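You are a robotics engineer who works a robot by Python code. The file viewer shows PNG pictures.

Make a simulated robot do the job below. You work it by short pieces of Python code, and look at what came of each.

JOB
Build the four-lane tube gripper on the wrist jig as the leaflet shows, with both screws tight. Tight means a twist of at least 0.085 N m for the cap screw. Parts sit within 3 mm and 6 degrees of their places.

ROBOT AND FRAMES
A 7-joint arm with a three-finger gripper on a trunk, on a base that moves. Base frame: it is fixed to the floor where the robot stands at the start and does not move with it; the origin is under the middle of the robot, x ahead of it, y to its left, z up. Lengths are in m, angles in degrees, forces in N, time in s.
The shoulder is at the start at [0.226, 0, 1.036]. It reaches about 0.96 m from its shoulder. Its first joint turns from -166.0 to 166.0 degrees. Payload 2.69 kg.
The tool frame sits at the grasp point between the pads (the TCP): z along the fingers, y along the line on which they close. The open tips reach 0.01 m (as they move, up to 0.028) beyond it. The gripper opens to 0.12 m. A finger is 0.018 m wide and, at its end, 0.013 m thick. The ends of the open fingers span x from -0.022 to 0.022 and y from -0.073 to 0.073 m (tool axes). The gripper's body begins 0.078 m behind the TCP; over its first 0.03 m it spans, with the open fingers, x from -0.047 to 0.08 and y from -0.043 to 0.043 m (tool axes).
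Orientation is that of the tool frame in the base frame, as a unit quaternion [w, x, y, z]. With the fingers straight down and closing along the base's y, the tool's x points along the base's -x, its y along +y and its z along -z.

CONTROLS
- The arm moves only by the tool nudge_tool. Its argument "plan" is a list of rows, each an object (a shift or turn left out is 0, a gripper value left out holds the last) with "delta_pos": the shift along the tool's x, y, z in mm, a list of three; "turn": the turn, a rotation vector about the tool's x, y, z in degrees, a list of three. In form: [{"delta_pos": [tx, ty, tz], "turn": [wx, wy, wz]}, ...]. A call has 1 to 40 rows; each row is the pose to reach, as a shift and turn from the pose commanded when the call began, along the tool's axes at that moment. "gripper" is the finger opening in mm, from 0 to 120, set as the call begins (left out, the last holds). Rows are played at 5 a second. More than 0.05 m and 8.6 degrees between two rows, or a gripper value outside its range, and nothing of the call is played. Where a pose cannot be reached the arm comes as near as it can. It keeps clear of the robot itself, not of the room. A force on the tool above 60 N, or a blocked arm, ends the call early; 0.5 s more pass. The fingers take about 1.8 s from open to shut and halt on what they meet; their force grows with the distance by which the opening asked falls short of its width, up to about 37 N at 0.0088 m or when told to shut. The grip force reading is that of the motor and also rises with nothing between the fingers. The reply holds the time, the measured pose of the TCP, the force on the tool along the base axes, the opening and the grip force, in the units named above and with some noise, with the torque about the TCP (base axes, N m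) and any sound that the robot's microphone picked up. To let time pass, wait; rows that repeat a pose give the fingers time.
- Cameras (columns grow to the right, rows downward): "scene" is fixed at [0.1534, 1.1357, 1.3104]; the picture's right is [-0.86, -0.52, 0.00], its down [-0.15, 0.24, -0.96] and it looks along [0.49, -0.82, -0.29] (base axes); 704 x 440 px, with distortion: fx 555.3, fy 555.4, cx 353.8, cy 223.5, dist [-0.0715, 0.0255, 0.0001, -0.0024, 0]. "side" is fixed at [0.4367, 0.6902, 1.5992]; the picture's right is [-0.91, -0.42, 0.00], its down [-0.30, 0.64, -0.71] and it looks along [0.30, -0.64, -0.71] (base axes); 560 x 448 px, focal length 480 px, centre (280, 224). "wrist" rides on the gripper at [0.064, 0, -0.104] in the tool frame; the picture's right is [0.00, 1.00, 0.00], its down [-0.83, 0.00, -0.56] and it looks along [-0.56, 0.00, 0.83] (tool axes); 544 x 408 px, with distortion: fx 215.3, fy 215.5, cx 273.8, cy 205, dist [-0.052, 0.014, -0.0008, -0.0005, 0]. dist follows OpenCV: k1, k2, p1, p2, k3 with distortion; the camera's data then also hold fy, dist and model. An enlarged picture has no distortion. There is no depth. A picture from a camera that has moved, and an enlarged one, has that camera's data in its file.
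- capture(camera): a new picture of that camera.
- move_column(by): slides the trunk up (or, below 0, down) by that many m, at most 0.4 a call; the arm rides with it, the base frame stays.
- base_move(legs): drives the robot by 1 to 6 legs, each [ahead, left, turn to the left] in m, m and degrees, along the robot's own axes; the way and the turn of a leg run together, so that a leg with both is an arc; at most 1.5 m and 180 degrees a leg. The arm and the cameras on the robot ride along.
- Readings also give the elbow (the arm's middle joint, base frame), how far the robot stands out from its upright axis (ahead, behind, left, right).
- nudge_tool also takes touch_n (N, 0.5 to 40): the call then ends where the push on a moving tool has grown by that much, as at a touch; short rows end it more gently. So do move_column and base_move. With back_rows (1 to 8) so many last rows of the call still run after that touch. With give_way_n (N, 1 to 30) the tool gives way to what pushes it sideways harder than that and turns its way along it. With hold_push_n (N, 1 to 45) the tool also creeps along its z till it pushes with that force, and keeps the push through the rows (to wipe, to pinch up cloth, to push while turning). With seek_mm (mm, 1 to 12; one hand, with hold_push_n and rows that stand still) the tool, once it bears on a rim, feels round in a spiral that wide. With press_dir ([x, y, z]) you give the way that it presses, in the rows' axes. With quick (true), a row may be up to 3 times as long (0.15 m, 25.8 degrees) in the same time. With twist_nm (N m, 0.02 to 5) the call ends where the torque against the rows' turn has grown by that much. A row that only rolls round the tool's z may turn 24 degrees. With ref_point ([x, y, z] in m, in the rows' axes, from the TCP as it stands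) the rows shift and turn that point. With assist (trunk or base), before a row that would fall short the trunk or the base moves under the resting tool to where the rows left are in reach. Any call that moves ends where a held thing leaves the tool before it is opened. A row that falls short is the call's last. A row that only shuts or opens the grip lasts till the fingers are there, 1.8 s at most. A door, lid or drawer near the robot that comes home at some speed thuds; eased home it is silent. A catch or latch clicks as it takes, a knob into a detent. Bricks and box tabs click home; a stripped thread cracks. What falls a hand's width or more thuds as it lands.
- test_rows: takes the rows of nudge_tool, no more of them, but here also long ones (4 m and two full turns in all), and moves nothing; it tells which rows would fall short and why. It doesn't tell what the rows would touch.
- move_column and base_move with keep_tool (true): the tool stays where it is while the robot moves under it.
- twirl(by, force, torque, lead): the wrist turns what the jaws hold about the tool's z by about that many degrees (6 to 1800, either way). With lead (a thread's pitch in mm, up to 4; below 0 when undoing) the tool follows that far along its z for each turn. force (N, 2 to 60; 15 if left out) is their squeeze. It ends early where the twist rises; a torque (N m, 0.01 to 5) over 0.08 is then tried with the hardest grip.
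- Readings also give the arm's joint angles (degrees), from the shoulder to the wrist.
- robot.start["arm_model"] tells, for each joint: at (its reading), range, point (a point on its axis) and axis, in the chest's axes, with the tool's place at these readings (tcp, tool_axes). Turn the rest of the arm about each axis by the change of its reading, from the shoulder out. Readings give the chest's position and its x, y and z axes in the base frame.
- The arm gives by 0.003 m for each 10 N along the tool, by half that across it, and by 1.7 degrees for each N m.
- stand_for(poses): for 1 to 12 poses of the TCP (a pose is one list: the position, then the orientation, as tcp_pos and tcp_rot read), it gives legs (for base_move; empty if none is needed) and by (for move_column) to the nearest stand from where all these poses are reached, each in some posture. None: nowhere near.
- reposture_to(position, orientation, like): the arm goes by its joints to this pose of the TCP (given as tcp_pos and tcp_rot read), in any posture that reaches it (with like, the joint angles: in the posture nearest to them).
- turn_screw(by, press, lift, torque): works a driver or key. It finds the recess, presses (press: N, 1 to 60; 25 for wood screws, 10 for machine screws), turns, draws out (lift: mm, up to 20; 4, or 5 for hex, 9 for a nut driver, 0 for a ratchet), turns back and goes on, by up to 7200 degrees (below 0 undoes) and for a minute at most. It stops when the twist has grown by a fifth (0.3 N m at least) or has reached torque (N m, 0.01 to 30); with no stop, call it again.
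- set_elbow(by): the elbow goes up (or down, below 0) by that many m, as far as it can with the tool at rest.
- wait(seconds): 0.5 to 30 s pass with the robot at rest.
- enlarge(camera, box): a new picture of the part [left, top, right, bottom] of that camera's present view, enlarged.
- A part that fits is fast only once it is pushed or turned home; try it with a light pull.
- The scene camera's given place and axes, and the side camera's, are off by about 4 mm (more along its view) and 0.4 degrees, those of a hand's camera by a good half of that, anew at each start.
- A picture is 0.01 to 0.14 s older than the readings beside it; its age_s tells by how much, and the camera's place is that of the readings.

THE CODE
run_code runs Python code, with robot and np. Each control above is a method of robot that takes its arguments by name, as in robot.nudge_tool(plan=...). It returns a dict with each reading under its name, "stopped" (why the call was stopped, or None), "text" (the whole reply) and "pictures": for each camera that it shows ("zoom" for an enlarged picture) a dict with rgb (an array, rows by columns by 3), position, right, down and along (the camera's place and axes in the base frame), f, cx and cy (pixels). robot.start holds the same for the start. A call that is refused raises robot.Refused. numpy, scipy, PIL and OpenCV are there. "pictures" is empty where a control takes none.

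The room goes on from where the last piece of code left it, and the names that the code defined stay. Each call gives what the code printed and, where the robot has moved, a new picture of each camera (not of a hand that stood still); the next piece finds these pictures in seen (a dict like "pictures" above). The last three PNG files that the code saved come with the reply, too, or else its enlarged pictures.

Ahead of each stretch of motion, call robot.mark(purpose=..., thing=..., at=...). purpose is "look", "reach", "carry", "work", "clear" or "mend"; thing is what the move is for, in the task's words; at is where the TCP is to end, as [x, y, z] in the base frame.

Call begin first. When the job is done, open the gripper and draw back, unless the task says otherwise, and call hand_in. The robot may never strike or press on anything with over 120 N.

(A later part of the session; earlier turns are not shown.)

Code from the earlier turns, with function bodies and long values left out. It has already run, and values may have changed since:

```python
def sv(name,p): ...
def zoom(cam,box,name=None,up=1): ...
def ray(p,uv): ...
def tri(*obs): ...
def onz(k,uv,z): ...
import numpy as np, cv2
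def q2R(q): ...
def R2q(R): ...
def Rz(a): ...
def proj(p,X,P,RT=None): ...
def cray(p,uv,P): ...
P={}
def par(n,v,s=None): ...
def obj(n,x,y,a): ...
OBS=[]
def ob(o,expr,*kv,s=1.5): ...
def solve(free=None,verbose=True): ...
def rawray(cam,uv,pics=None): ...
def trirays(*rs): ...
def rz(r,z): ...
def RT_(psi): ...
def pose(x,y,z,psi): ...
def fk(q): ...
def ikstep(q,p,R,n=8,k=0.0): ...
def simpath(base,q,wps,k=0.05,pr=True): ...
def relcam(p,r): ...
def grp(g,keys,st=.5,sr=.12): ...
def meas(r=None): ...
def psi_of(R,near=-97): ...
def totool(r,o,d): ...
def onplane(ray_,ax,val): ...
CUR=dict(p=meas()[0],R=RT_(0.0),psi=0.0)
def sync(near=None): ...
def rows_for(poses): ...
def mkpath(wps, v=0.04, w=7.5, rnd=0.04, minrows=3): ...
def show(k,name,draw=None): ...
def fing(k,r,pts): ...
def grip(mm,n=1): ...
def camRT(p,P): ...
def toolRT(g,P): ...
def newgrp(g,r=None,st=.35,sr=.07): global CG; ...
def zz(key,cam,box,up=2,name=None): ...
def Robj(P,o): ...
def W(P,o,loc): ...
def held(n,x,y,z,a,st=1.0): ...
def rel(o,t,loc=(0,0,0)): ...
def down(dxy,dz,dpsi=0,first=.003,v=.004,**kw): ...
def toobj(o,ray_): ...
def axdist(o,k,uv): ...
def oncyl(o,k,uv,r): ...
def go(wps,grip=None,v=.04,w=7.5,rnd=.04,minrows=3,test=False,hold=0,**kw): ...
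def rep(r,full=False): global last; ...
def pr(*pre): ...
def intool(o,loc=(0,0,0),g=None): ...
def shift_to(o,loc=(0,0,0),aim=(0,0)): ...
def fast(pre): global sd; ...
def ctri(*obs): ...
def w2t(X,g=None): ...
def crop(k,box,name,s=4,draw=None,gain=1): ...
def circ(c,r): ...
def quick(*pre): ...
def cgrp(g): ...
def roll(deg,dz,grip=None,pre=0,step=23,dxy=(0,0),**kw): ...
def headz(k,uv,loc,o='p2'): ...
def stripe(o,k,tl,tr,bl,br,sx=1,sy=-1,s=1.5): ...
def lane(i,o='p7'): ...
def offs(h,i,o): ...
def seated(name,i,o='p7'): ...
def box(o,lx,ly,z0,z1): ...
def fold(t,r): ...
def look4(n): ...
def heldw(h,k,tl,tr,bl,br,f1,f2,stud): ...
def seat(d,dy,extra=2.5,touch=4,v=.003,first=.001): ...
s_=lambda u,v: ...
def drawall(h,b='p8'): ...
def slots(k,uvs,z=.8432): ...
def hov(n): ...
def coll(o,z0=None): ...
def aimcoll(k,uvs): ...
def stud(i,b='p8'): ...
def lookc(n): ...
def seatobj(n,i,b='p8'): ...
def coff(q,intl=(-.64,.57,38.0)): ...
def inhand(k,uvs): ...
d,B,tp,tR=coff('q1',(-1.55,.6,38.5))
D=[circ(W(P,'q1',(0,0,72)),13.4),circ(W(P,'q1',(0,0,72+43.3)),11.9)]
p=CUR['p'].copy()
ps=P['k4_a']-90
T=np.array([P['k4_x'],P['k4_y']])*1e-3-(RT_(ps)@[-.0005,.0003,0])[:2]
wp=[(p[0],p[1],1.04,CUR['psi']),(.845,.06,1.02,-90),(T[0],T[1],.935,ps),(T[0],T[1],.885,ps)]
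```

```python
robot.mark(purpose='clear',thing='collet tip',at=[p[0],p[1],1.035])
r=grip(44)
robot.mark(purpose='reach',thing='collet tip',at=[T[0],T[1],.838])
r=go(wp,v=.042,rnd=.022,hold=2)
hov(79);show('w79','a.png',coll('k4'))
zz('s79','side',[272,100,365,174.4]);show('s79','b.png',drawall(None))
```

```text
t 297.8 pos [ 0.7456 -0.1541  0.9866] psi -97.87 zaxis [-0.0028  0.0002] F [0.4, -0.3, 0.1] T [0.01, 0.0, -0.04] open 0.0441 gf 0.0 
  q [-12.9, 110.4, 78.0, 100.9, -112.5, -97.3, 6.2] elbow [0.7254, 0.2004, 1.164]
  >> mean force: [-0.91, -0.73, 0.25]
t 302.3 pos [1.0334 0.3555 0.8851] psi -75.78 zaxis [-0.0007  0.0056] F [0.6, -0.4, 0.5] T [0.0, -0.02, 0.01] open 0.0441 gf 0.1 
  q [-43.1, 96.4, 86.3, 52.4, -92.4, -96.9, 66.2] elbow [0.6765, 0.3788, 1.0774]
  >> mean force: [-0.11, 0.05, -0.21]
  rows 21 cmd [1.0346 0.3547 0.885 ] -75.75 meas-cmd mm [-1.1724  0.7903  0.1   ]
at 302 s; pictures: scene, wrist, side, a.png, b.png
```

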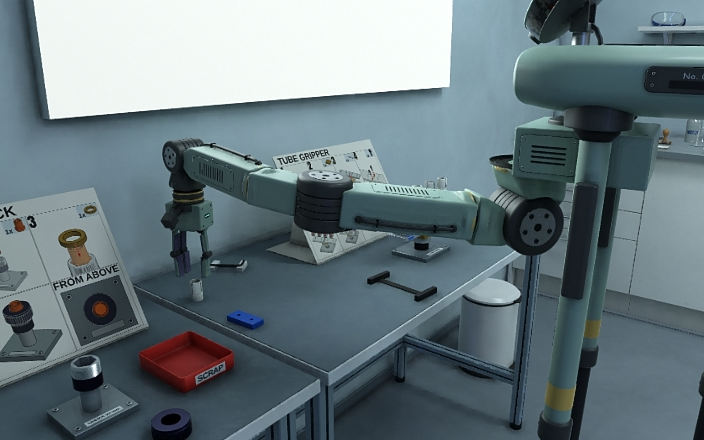

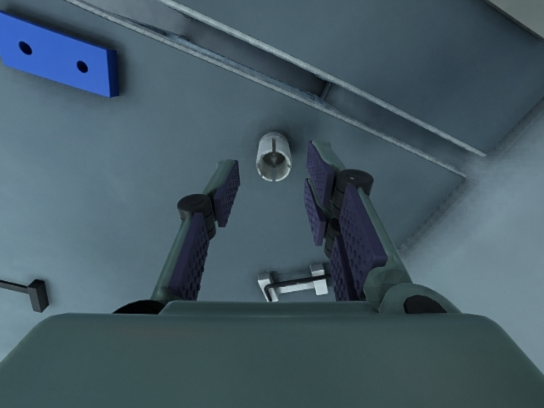

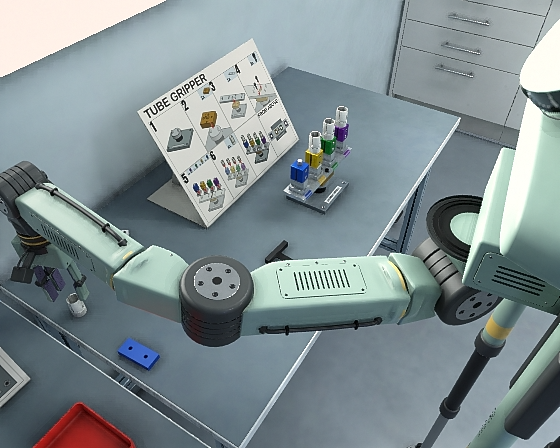

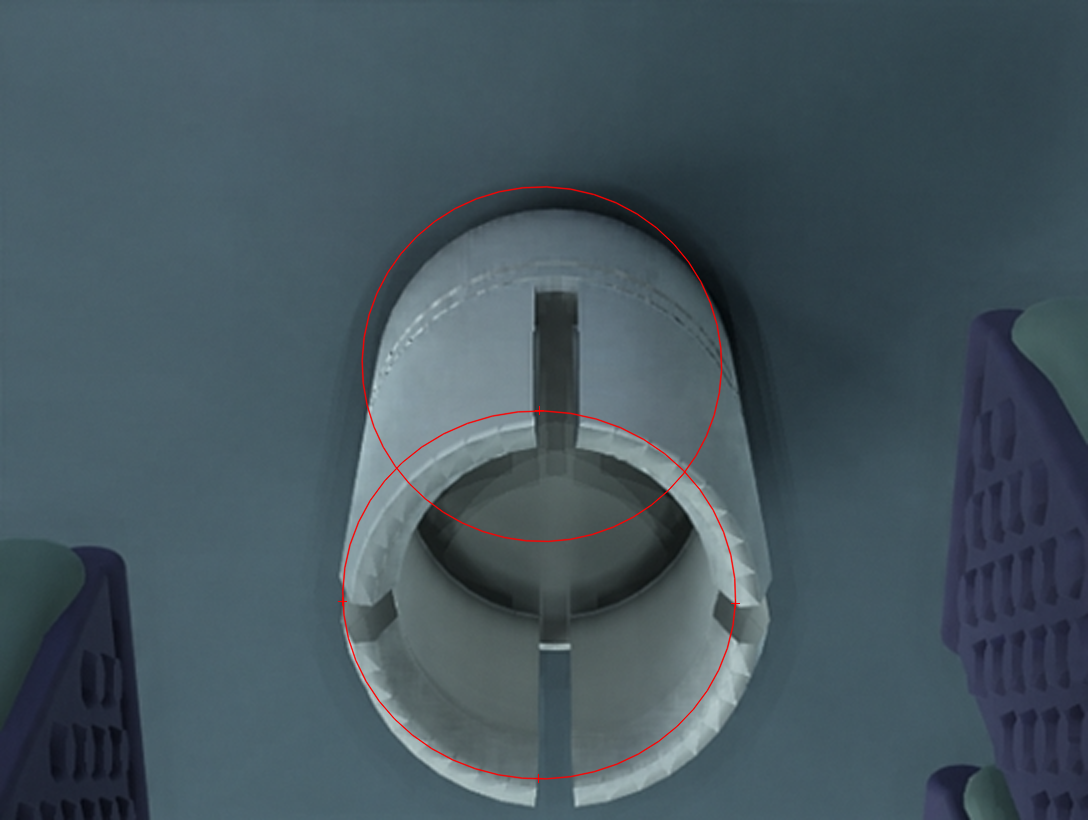

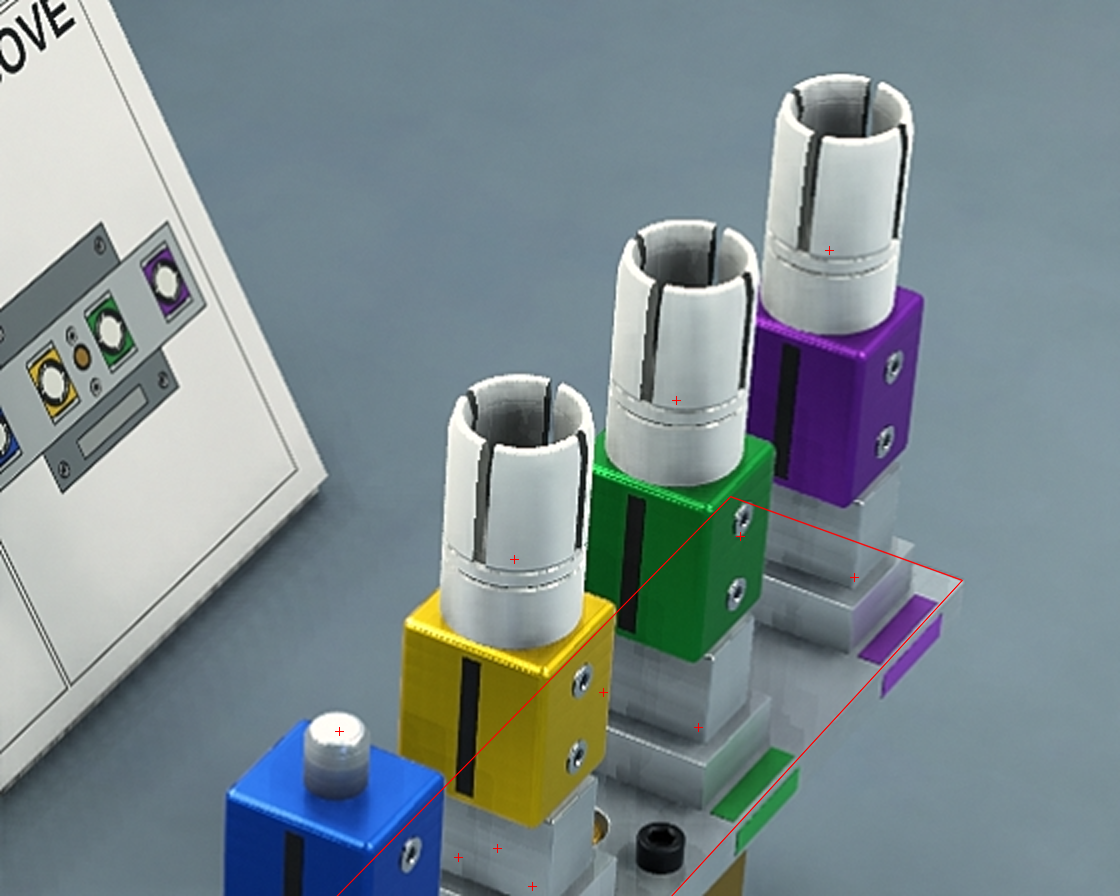

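```python
d,da=aimcoll('w79',[(556,434),(361,623),(555,797),(748,625)])
p=CUR['p'].copy()
r=go([(p[0]+d[0],p[1]+d[1],.868,CUR['psi']+da),(p[0]+d[0],p[1]+d[1],.8375,CUR['psi']+da)],v=.016,rnd=.01)
r=grip(15)
cgrp('g80');zz('w80','wrist',[215,135,330,221.25],name='a.png')
```

```text
w79 centre [1036.3  353.2  843.2] r [11.9 11.8 11.8 11.8] yaw 14.3 [ 104.2 -165.7  -75.5   14. ]
in tool [-1.9243  1.2951 41.8   ] shift [ 1.315  -1.1356  0.    ] dyaw 0.030650610960151425
t 303.7 pos [1.0355 0.3536 0.8381] psi -75.78 zaxis [-0.0007  0.0056] F [0.5, 1.1, -1.3] T [0.01, 0.03, -0.01] open 0.0441 gf 0.0 
  q [-43.5, 92.4, 88.0, 53.8, -90.4, -93.2, 65.5] elbow [0.6773, 0.3832, 1.0549]
  rows 6 cmd [1.0359 0.3536 0.8375] -75.72 meas-cmd mm [-0.3874  0.0259  0.6   ]
t 305.2 pos [1.0349 0.3547 0.839 ] psi -75.78 zaxis [-0.0007  0.0056] F [-0.1, 0.7, 1.5] T [0.01, -0.01, 0.01] open 0.026 gf 36.9 
  q [-43.5, 92.5, 87.9, 53.8, -90.4, -93.3, 65.5] elbow [0.6748, 0.3813, 1.053]
  >> mean force: [-0.02, 0.22, -0.07]
at 305 s; pictures: scene, wrist, side, a.png
```

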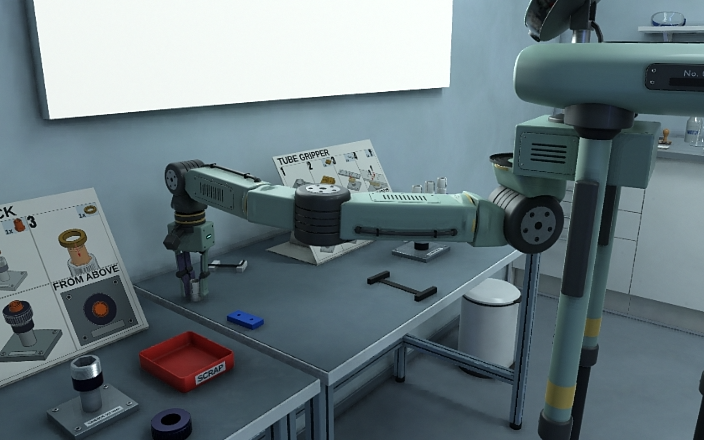

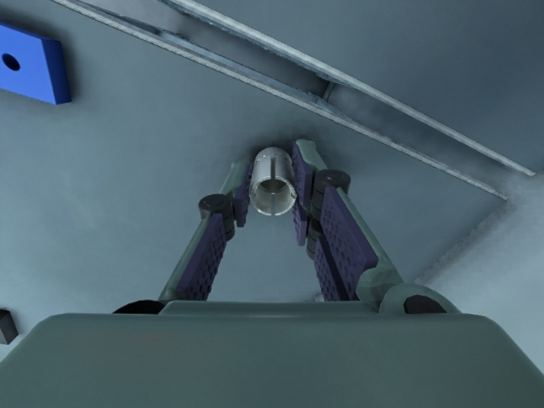

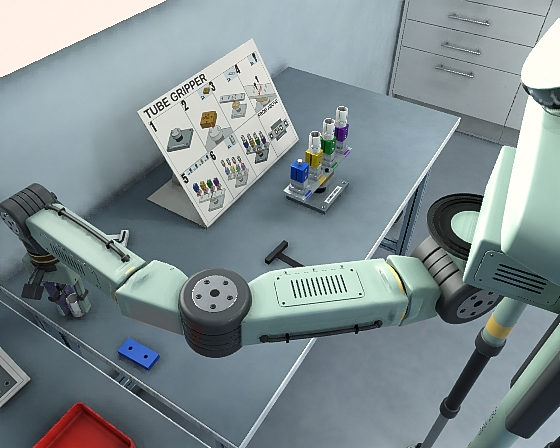

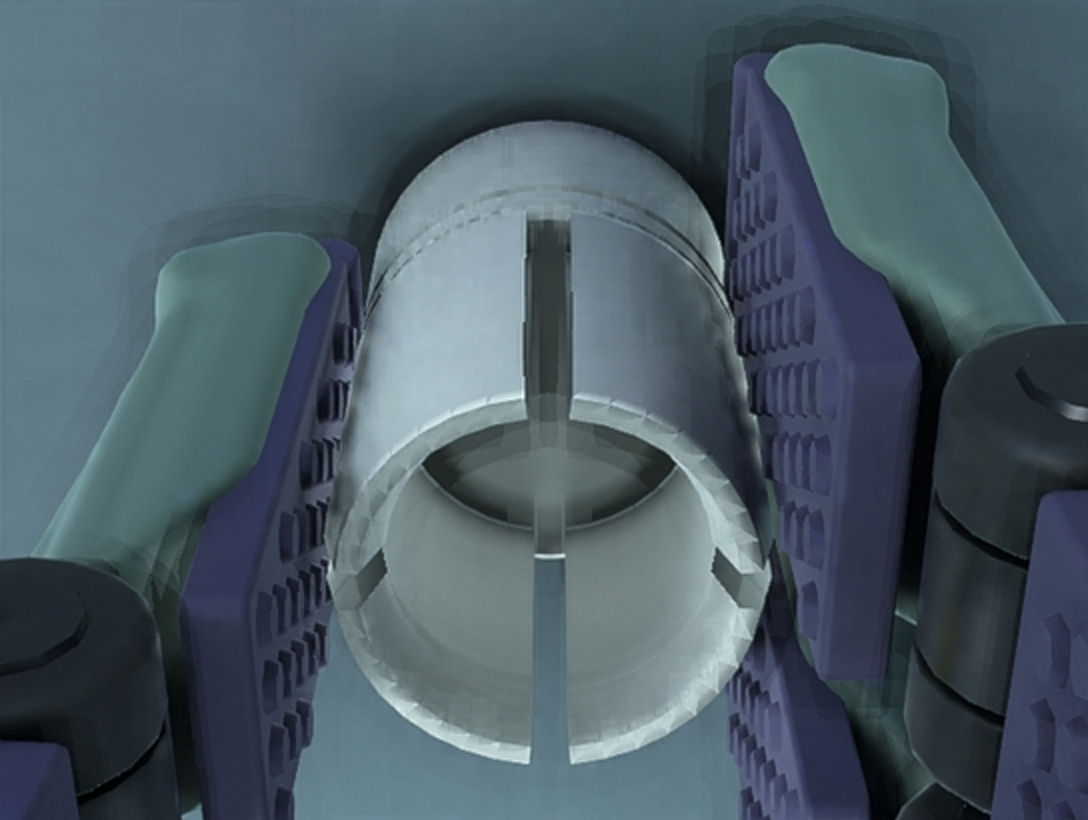

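```python
IH=inhand('w80',[(548,407),(346,591),(550,754),(752,591)])
ps=-97.85
S=np.array([.7553,-.0930,.9592])
T=S-RT_(ps)@[IH[0]*1e-3,IH[1]*1e-3,0]+[.0004,-.0002,0]
robot.mark(purpose='carry',thing='collet tip',at=[T[0],T[1],.987])
p=CUR['p'].copy()
r=go([(p[0],p[1],.885,CUR['psi']),(.83,.06,1.02,-92),(T[0],T[1],1.032,ps),(T[0],T[1],1.0025,ps)],v=.04,rnd=.025,hold=3)
lookc(81);zz('s81b','side',[262,130,355,204.4])
show('w81','a.png');show('v81','b.png',drawall(None));show('s81b','c.png',drawall(None))
```

```text
collet bottom in tool [-0.4077  0.7822 39.6   ]
t 309.5 pos [ 0.7537 -0.0919  1.0015] psi -97.70 zaxis [ 0.0028 -0.0002] F [-0.4, -0.1, 0.1] T [0.03, -0.03, -0.03] open 0.026 gf 37.0 
  q [-23.2, 110.8, 74.5, 106.8, -114.5, -97.9, 9.5] elbow [0.709, 0.2588, 1.1744]
  >> mean force: [-0.24, -0.07, 0.03]
  rows 21 cmd [ 0.755  -0.0927  1.0025] -97.85 meas-cmd mm [-1.2809  0.7892 -1.    ]
at 310 s; pictures: scene, wrist, side, a.png, b.png, c.png
```

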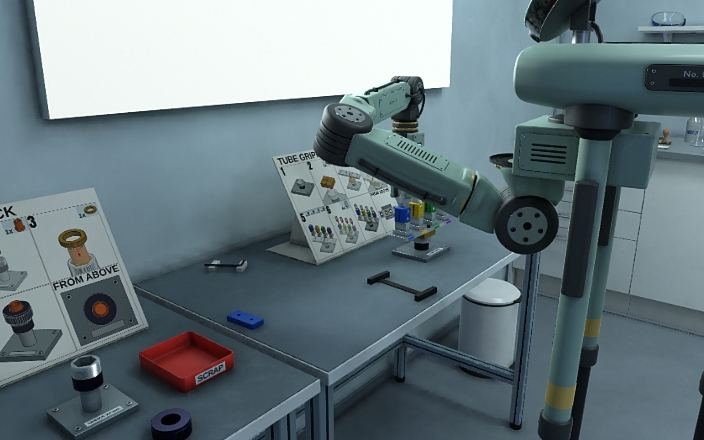

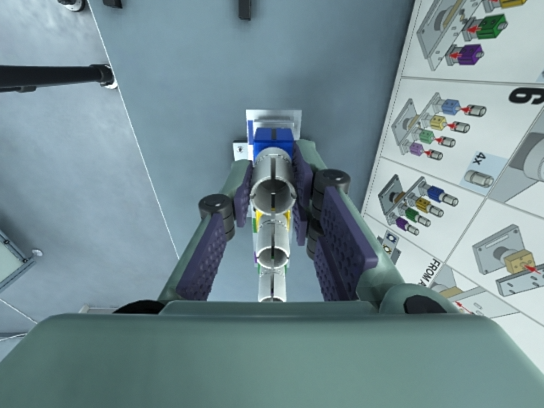

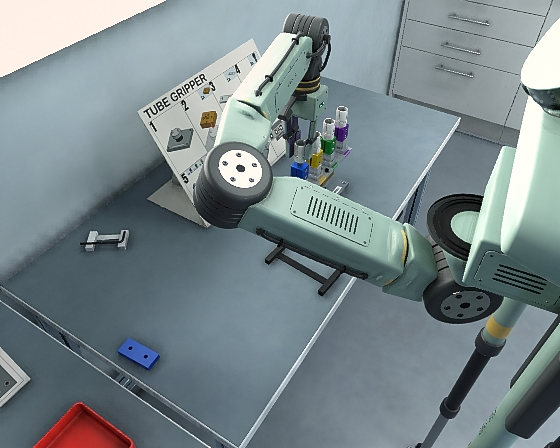

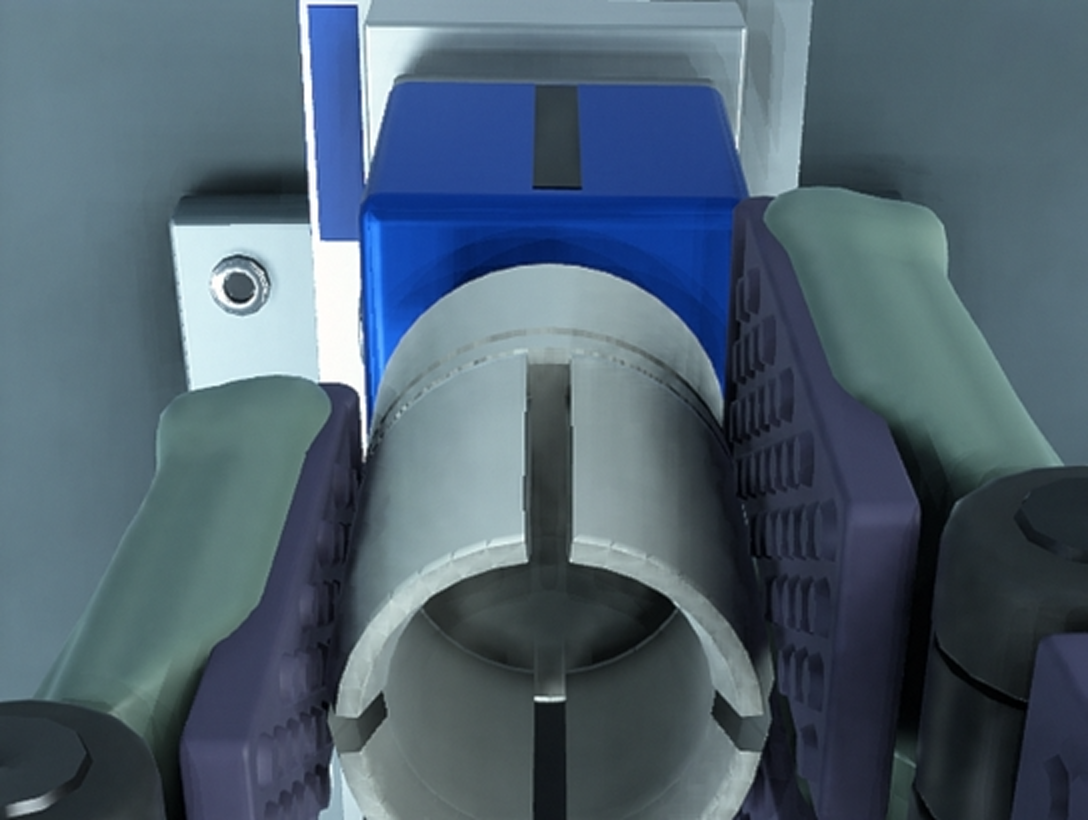

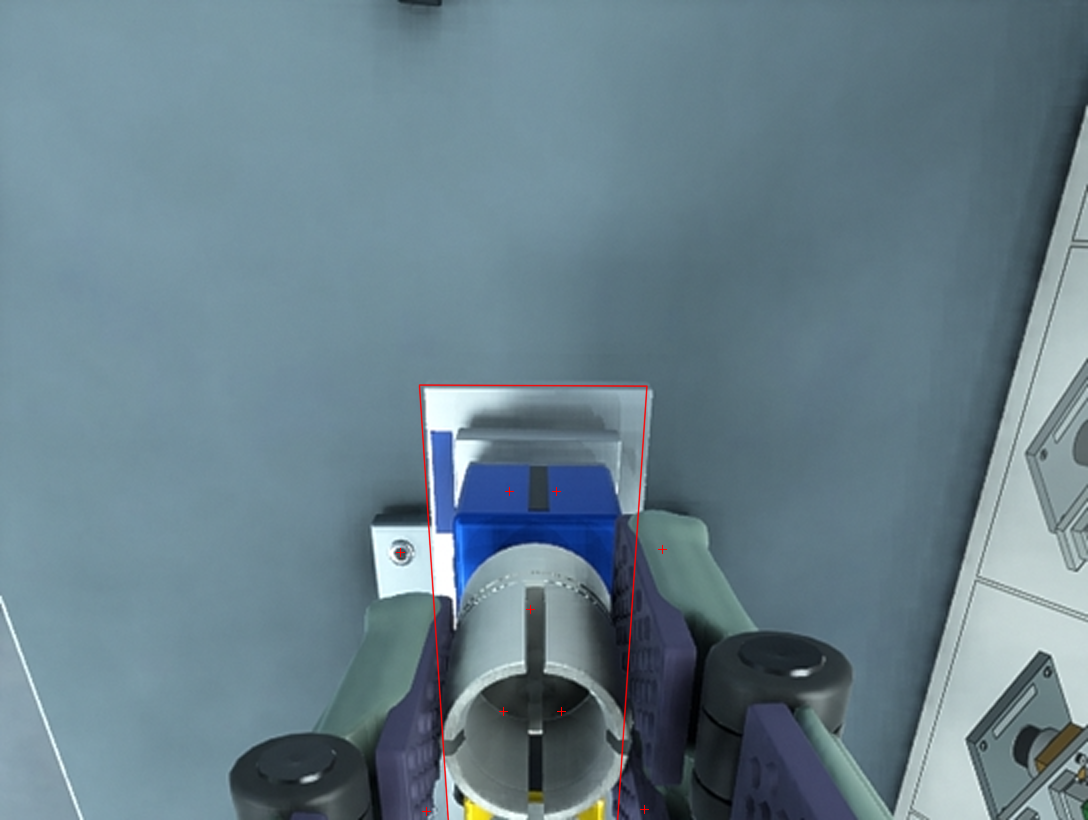

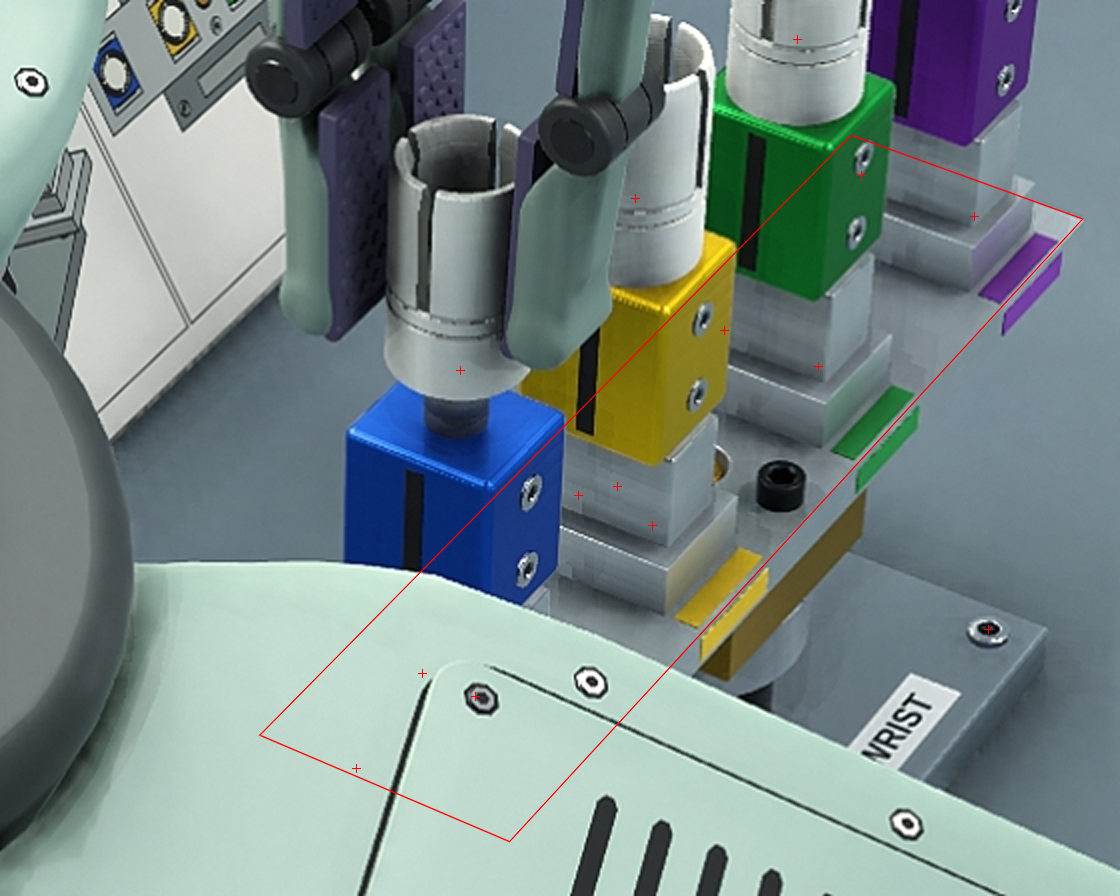

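```python
obj('r0',0,0,0);par('r0_x',755.3,.5);par('r0_y',-93.0,.4);par('r0_a',P['p8_a']-90,.5);par('r0_z',75.87,.15)
stripe('r0','w81',(532,187),(581,188),(535,85),(578,86),sx=-1)
ob('r0','(fL,-fW,fH)',('w81',(366,25)));ob('r0','(-fL,-fW,fH)',('w81',(748,27)))
stripe('r0','s81b',(407,469),(425,476),None,None);ob('r0','(0,0,cH)',('s79',(336,729)))
ob('jig','(-(jL-jS),-(jW-jS),jSz)',('w81',(239,284)))
quick('r0_','g81_')
d,B,tp,tR=coff('r0',(-.3,.75,39.3))
D=[circ(B,13.4),circ(B+[0,0,.0433],11.9),circ(W(P,'r0',(0,0,72)),5.6)]+box('r0',16,14,72,72)[:1]
show('w81','a.png',D);crop('s81b',(290,90,630,510),'b.png',3,D)
```

```text
rms 0.5997258749894756
g81_t0=-0.66(0.23)  g81_r0=-0.00(0.09)  g81_t1=0.31(0.32)  g81_r1=0.00(0.09)  g81_t2=-0.21(0.61)  g81_r2=0.16(0.15)  r0_x=755.37(0.16)  r0_y=-93.43(0.21)  r0_a=-187.74(0.29)  r0_z=75.79(0.14)
stud in tool [-0.9023  1.1739 43.0801] collet bottom minus seat [-0.3394  0.6537 15.2028] yaw 0.056811304769212256
at 310 s; pictures: a.png, b.png
```

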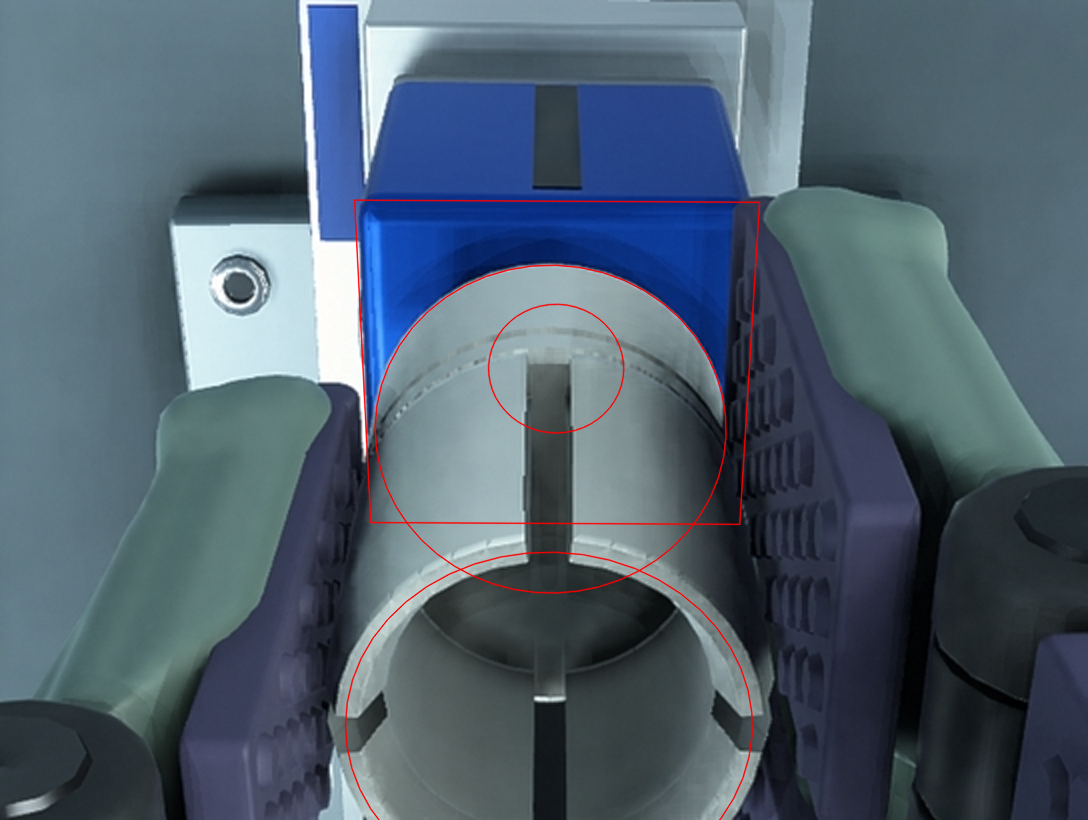

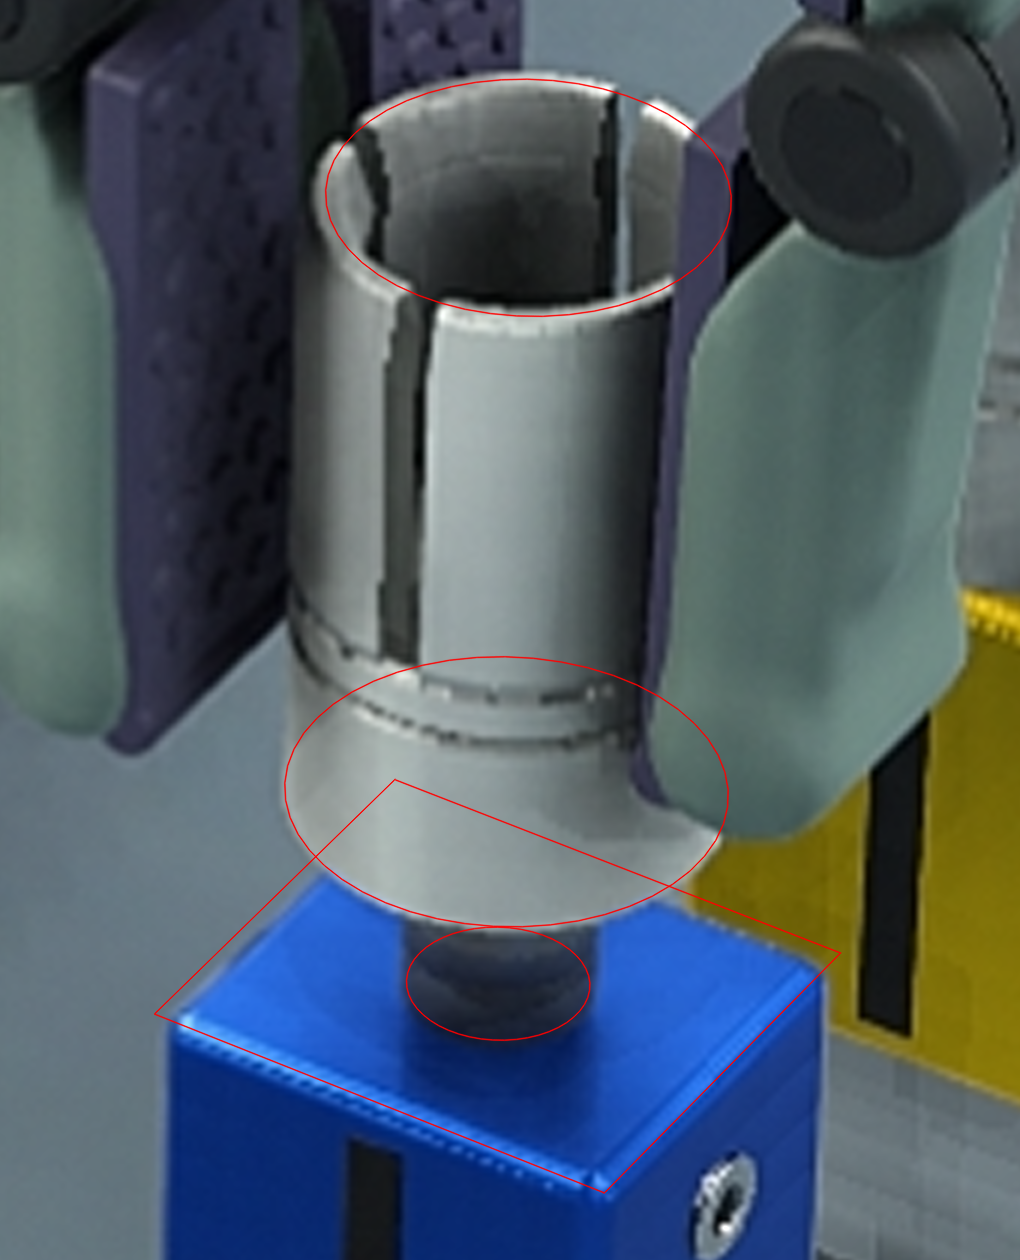

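```python
r=seat(d,0,extra=3.0,touch=5,first=.0015)
lookc(82);zz('s82b','side',[262,130,355,204.4])
D=[circ(W(P,'r0',(0,0,72)),13.4),circ(W(P,'r0',(0,0,72+43.3)),11.9)]
show('x82','a.png');show('s82b','b.png',D);show('c82','c.png',drawall(None))
```

```text
t 311.8 pos [ 0.7546 -0.0935  0.9873] psi -97.54 zaxis [0.003  0.0026] F [-0.8, -0.6, -1.6] T [0.07, 0.0, -0.03] open 0.026 gf 36.5 
  q [-23.2, 109.9, 76.0, 108.0, -113.2, -96.5, 9.1] elbow [0.7112, 0.2661, 1.1699]
  >> heard: snap
  >> stopped in row 9: the force on the tool changed by as much as was asked; the commanded pose now lies on the row's line, as far along as the tool got
  rows 9 cmd [ 0.7553 -0.0933  0.9873] -97.85 meas-cmd mm [-0.7203 -0.1571 -0.0043]
travel 14.200000000000102 expected 15.20280125021467
at 312 s; pictures: scene, wrist, side, a.png, b.png, c.png
```

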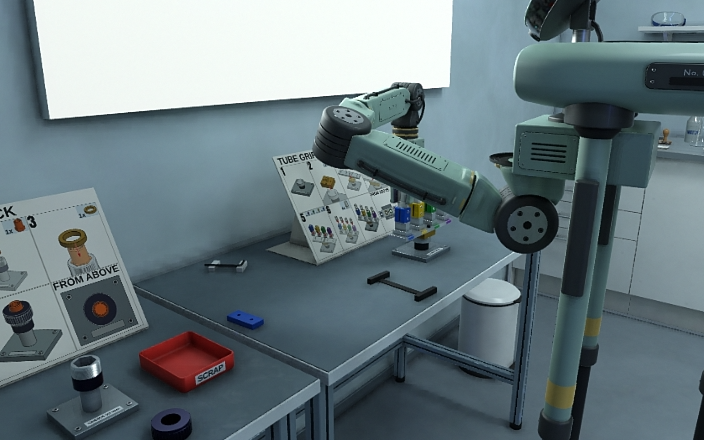

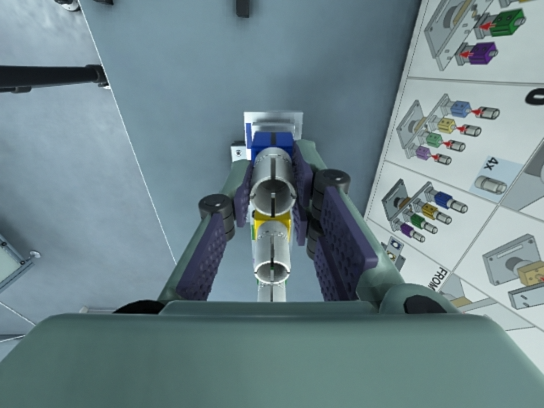

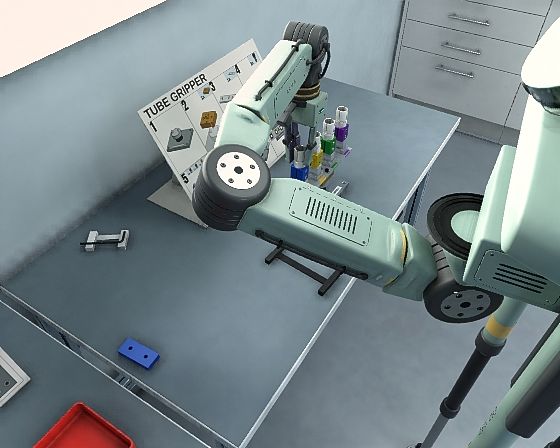

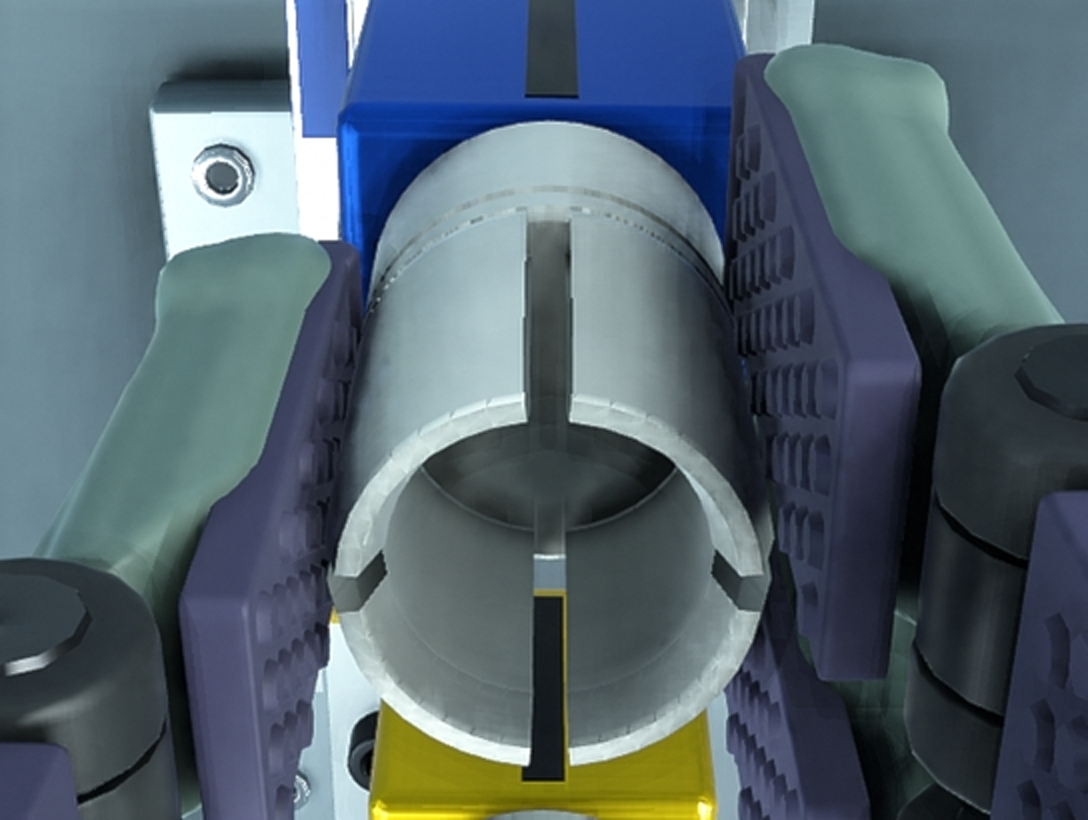

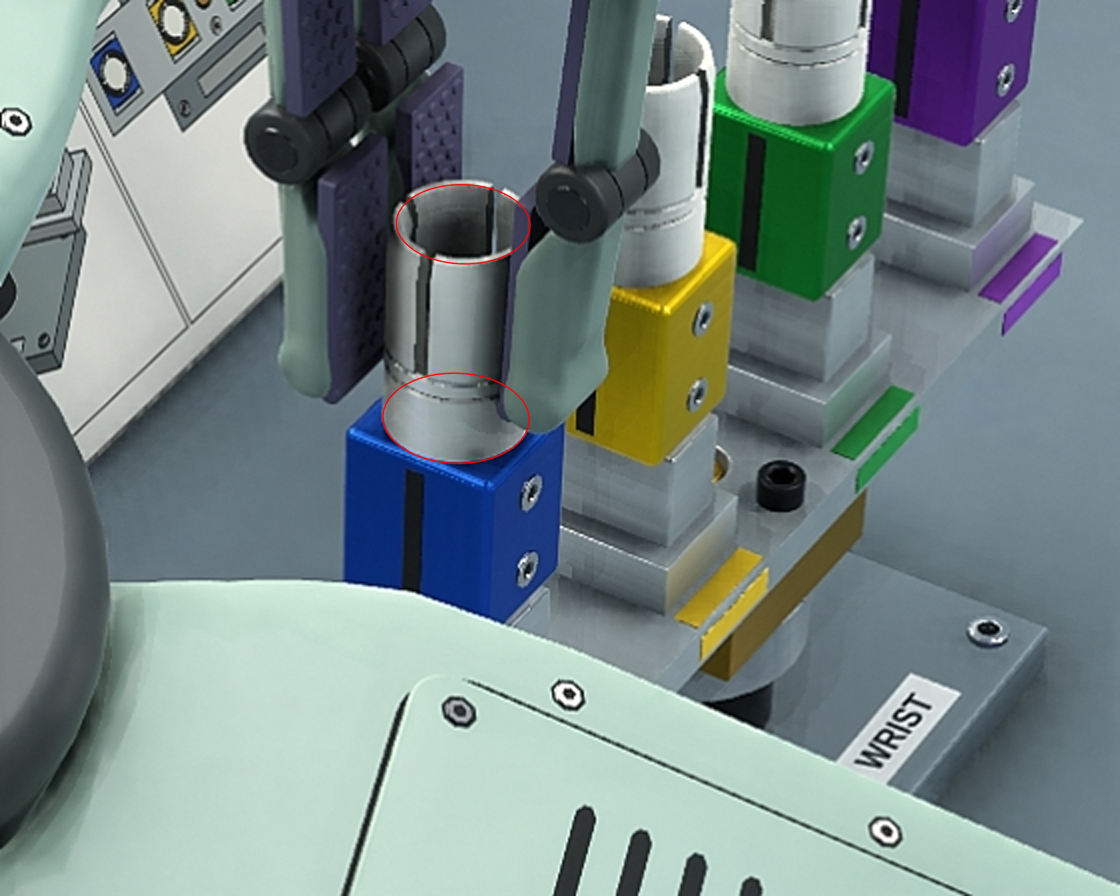

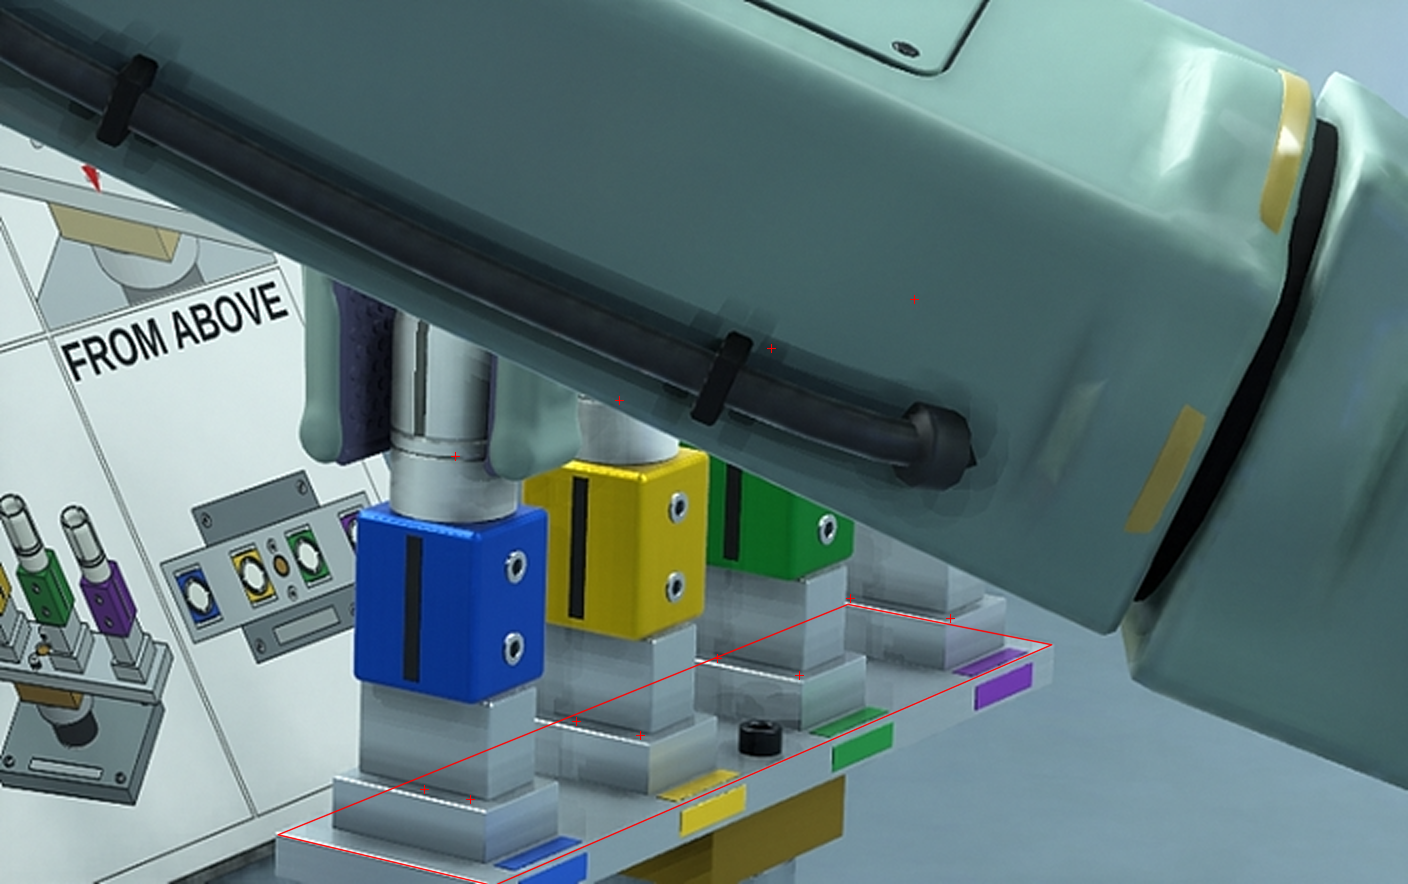

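```python
crop('c82',(250,740,650,884),'a.png',3);crop('c82',(880,580,1100,740),'b.png',4)
zz('y82','wrist',[215,85,330,171.25],name='c.png')
```

```text
at 312 s; pictures: a.png, b.png, c.png
```

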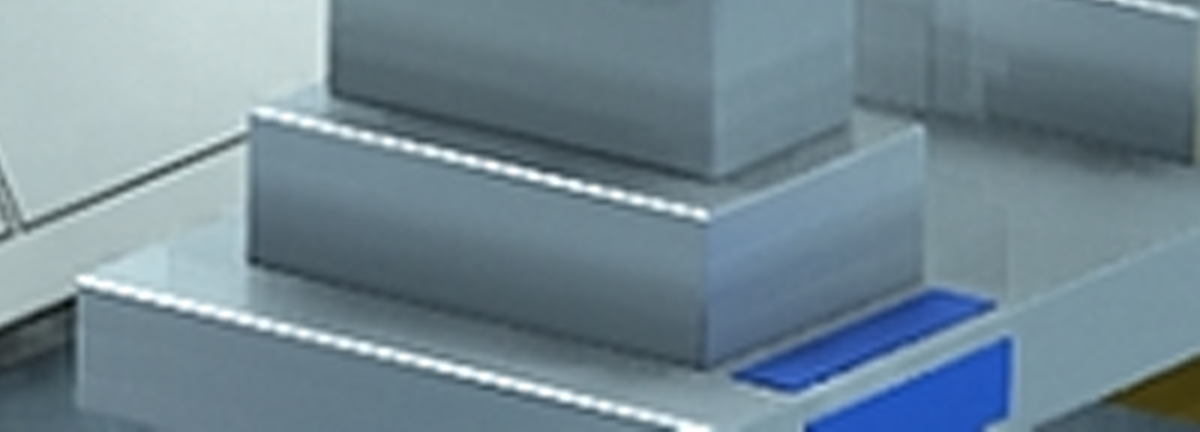

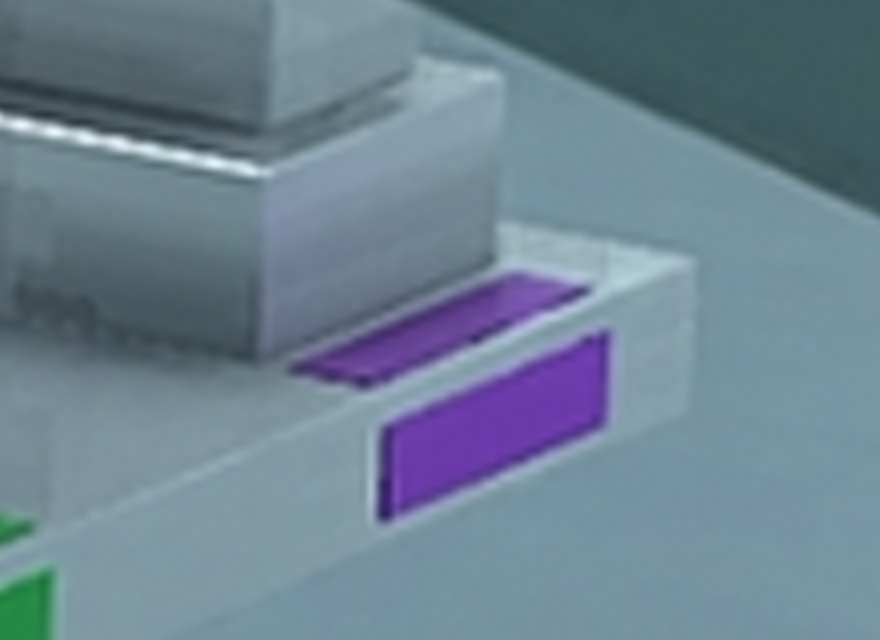

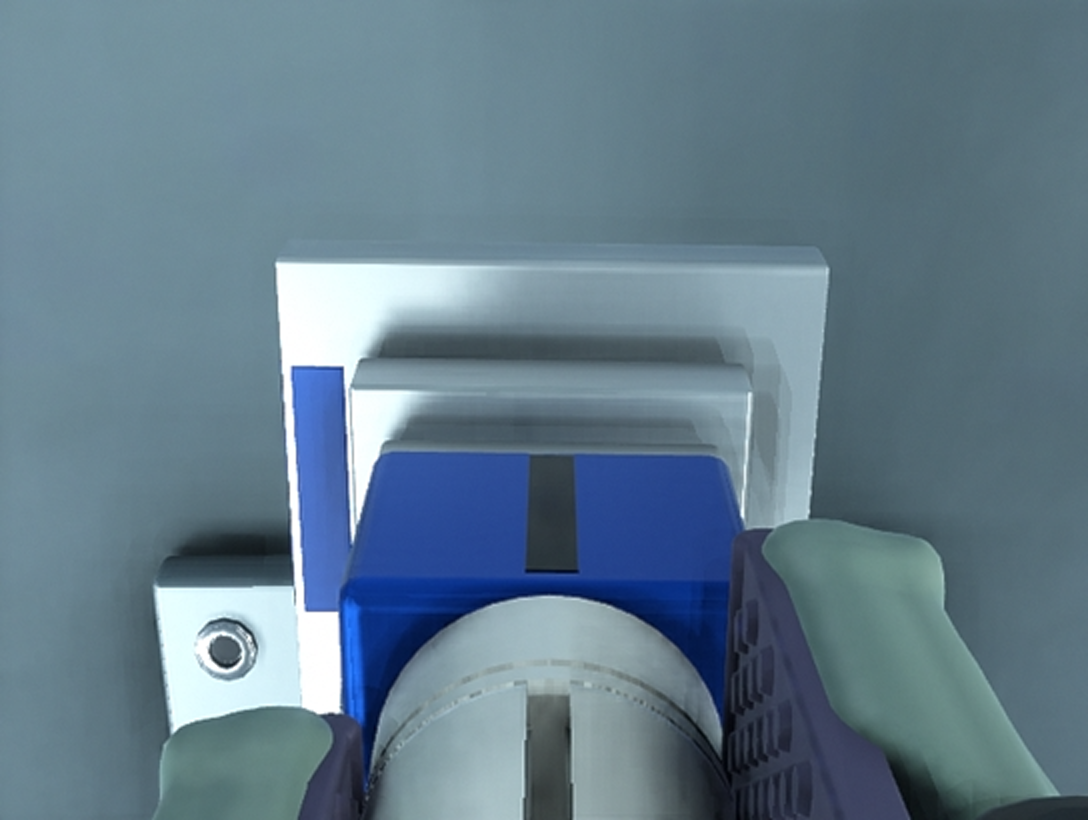

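```python
obj('p9',0,0,0);par('p9_x',P['p8_x'],.5);par('p9_y',P['p8_y'],.3);par('p9_a',P['p8_a']);par('p9_z',P['p8_z'],.15)
ob('p9','(-rL,rW,rH)',('c82',(250+76/3,740+281/3)),('y82',(829,268)));ob('p9','(-rL,-rW,rH)',('y82',(276,262)))
ob('p9','(rL,-rW,rH)',('c82',(880+697/4,580+258/4)),('s82b',(1084,219)))
ob('jig','(-(jL-jS),-(jW-jS),jSz)',('y82',(225,649)))
quick('p9_','g82_')
def nominal(b):
    for i in range(4):
        n=W(P,'jig',(P['lx%d'%i],0,0));print(i,np.round((lane(i,b)-n)[:2]*1e3,2))
    print('yaw off',P[b+'_a']-P['jig_a'])
nominal('p9')
print([(o[1],o[3]) for o in OBS if o[0]=='jig' and 'jP' in o[1]])
```

```text
rms 0.3783109522155538
g82_t0=-0.34(0.39)  g82_r0=-0.06(0.13)  g82_t1=0.72(0.39)  g82_r1=0.03(0.12)  g82_t2=0.01(0.55)  g82_r2=0.04(0.13)  p9_x=741.94(0.17)  p9_y=-187.07(0.22)  p9_a=-98.21(0.09)  p9_z=51.88(0.13)
0 [ 2.39 -0.33]
1 [ 1.08 -0.16]
2 [-0.22  0.02]
3 [-1.53  0.19]
yaw off -1.1992821941372824
[('(-jP,0,jPz)', 's_jig'), ('(-jP,0,jPz)', 'c_jig'), ('(-jP,0,jPz)', 'w_jig'), ('(jP,0,jPz)', 's_jig'), ('(jP,0,jPz)', 'c_jig'), ('(jP,0,jPz)', 'w_jig'), ('(-jP,0,jPz)', 'w1_jig'), ('(jP,0,jPz)', 'w1_jig'), ('(-jP,0,jPz)', 'w5')]
at 312 s; pictures: none, as the robot has not moved
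```

```python
p=CUR['p'].copy()
robot.mark(purpose='work',thing='tube gripper on the wrist jig',at=[p[0]-.0023,p[1]+.0003,p[2]])
r=go([(p[0]-.0023,p[1]+.0003,p[2]-.0002,CUR['psi']+1.1)],v=.0008,minrows=3,hold=2)
lookc(83);zz('s83b','side',[262,130,355,204.4]);zz('y83','wrist',[215,85,330,171.25],name='c.png');zz('c83b','scene',[365,185,482,258])
obj('pn',P['jig_x'],P['jig_y'],P['jig_a']);par('pn_z',P['p9_z'])
show('c83b','a.png',drawall(None,'pn'));show('s83b','b.png',drawall(None,'pn'));show('y83','c.png')
```

```text
t 313.4 pos [ 0.7525 -0.0923  0.9882] psi -96.65 zaxis [0.0017 0.0042] F [-0.6, -2.4, -4.3] T [-0.04, 0.0, -0.03] open 0.026 gf 36.7 
  q [-23.2, 110.1, 75.9, 108.2, -113.4, -96.5, 7.9] elbow [0.7119, 0.2607, 1.1702]
  >> mean force: [-0.39, -1.9, -3.82]
  rows 8 cmd [ 0.753  -0.093   0.9871] -96.75 meas-cmd mm [-0.5203  0.7429  1.1028]
at 313 s; pictures: scene, wrist, side, a.png, b.png, c.png
```

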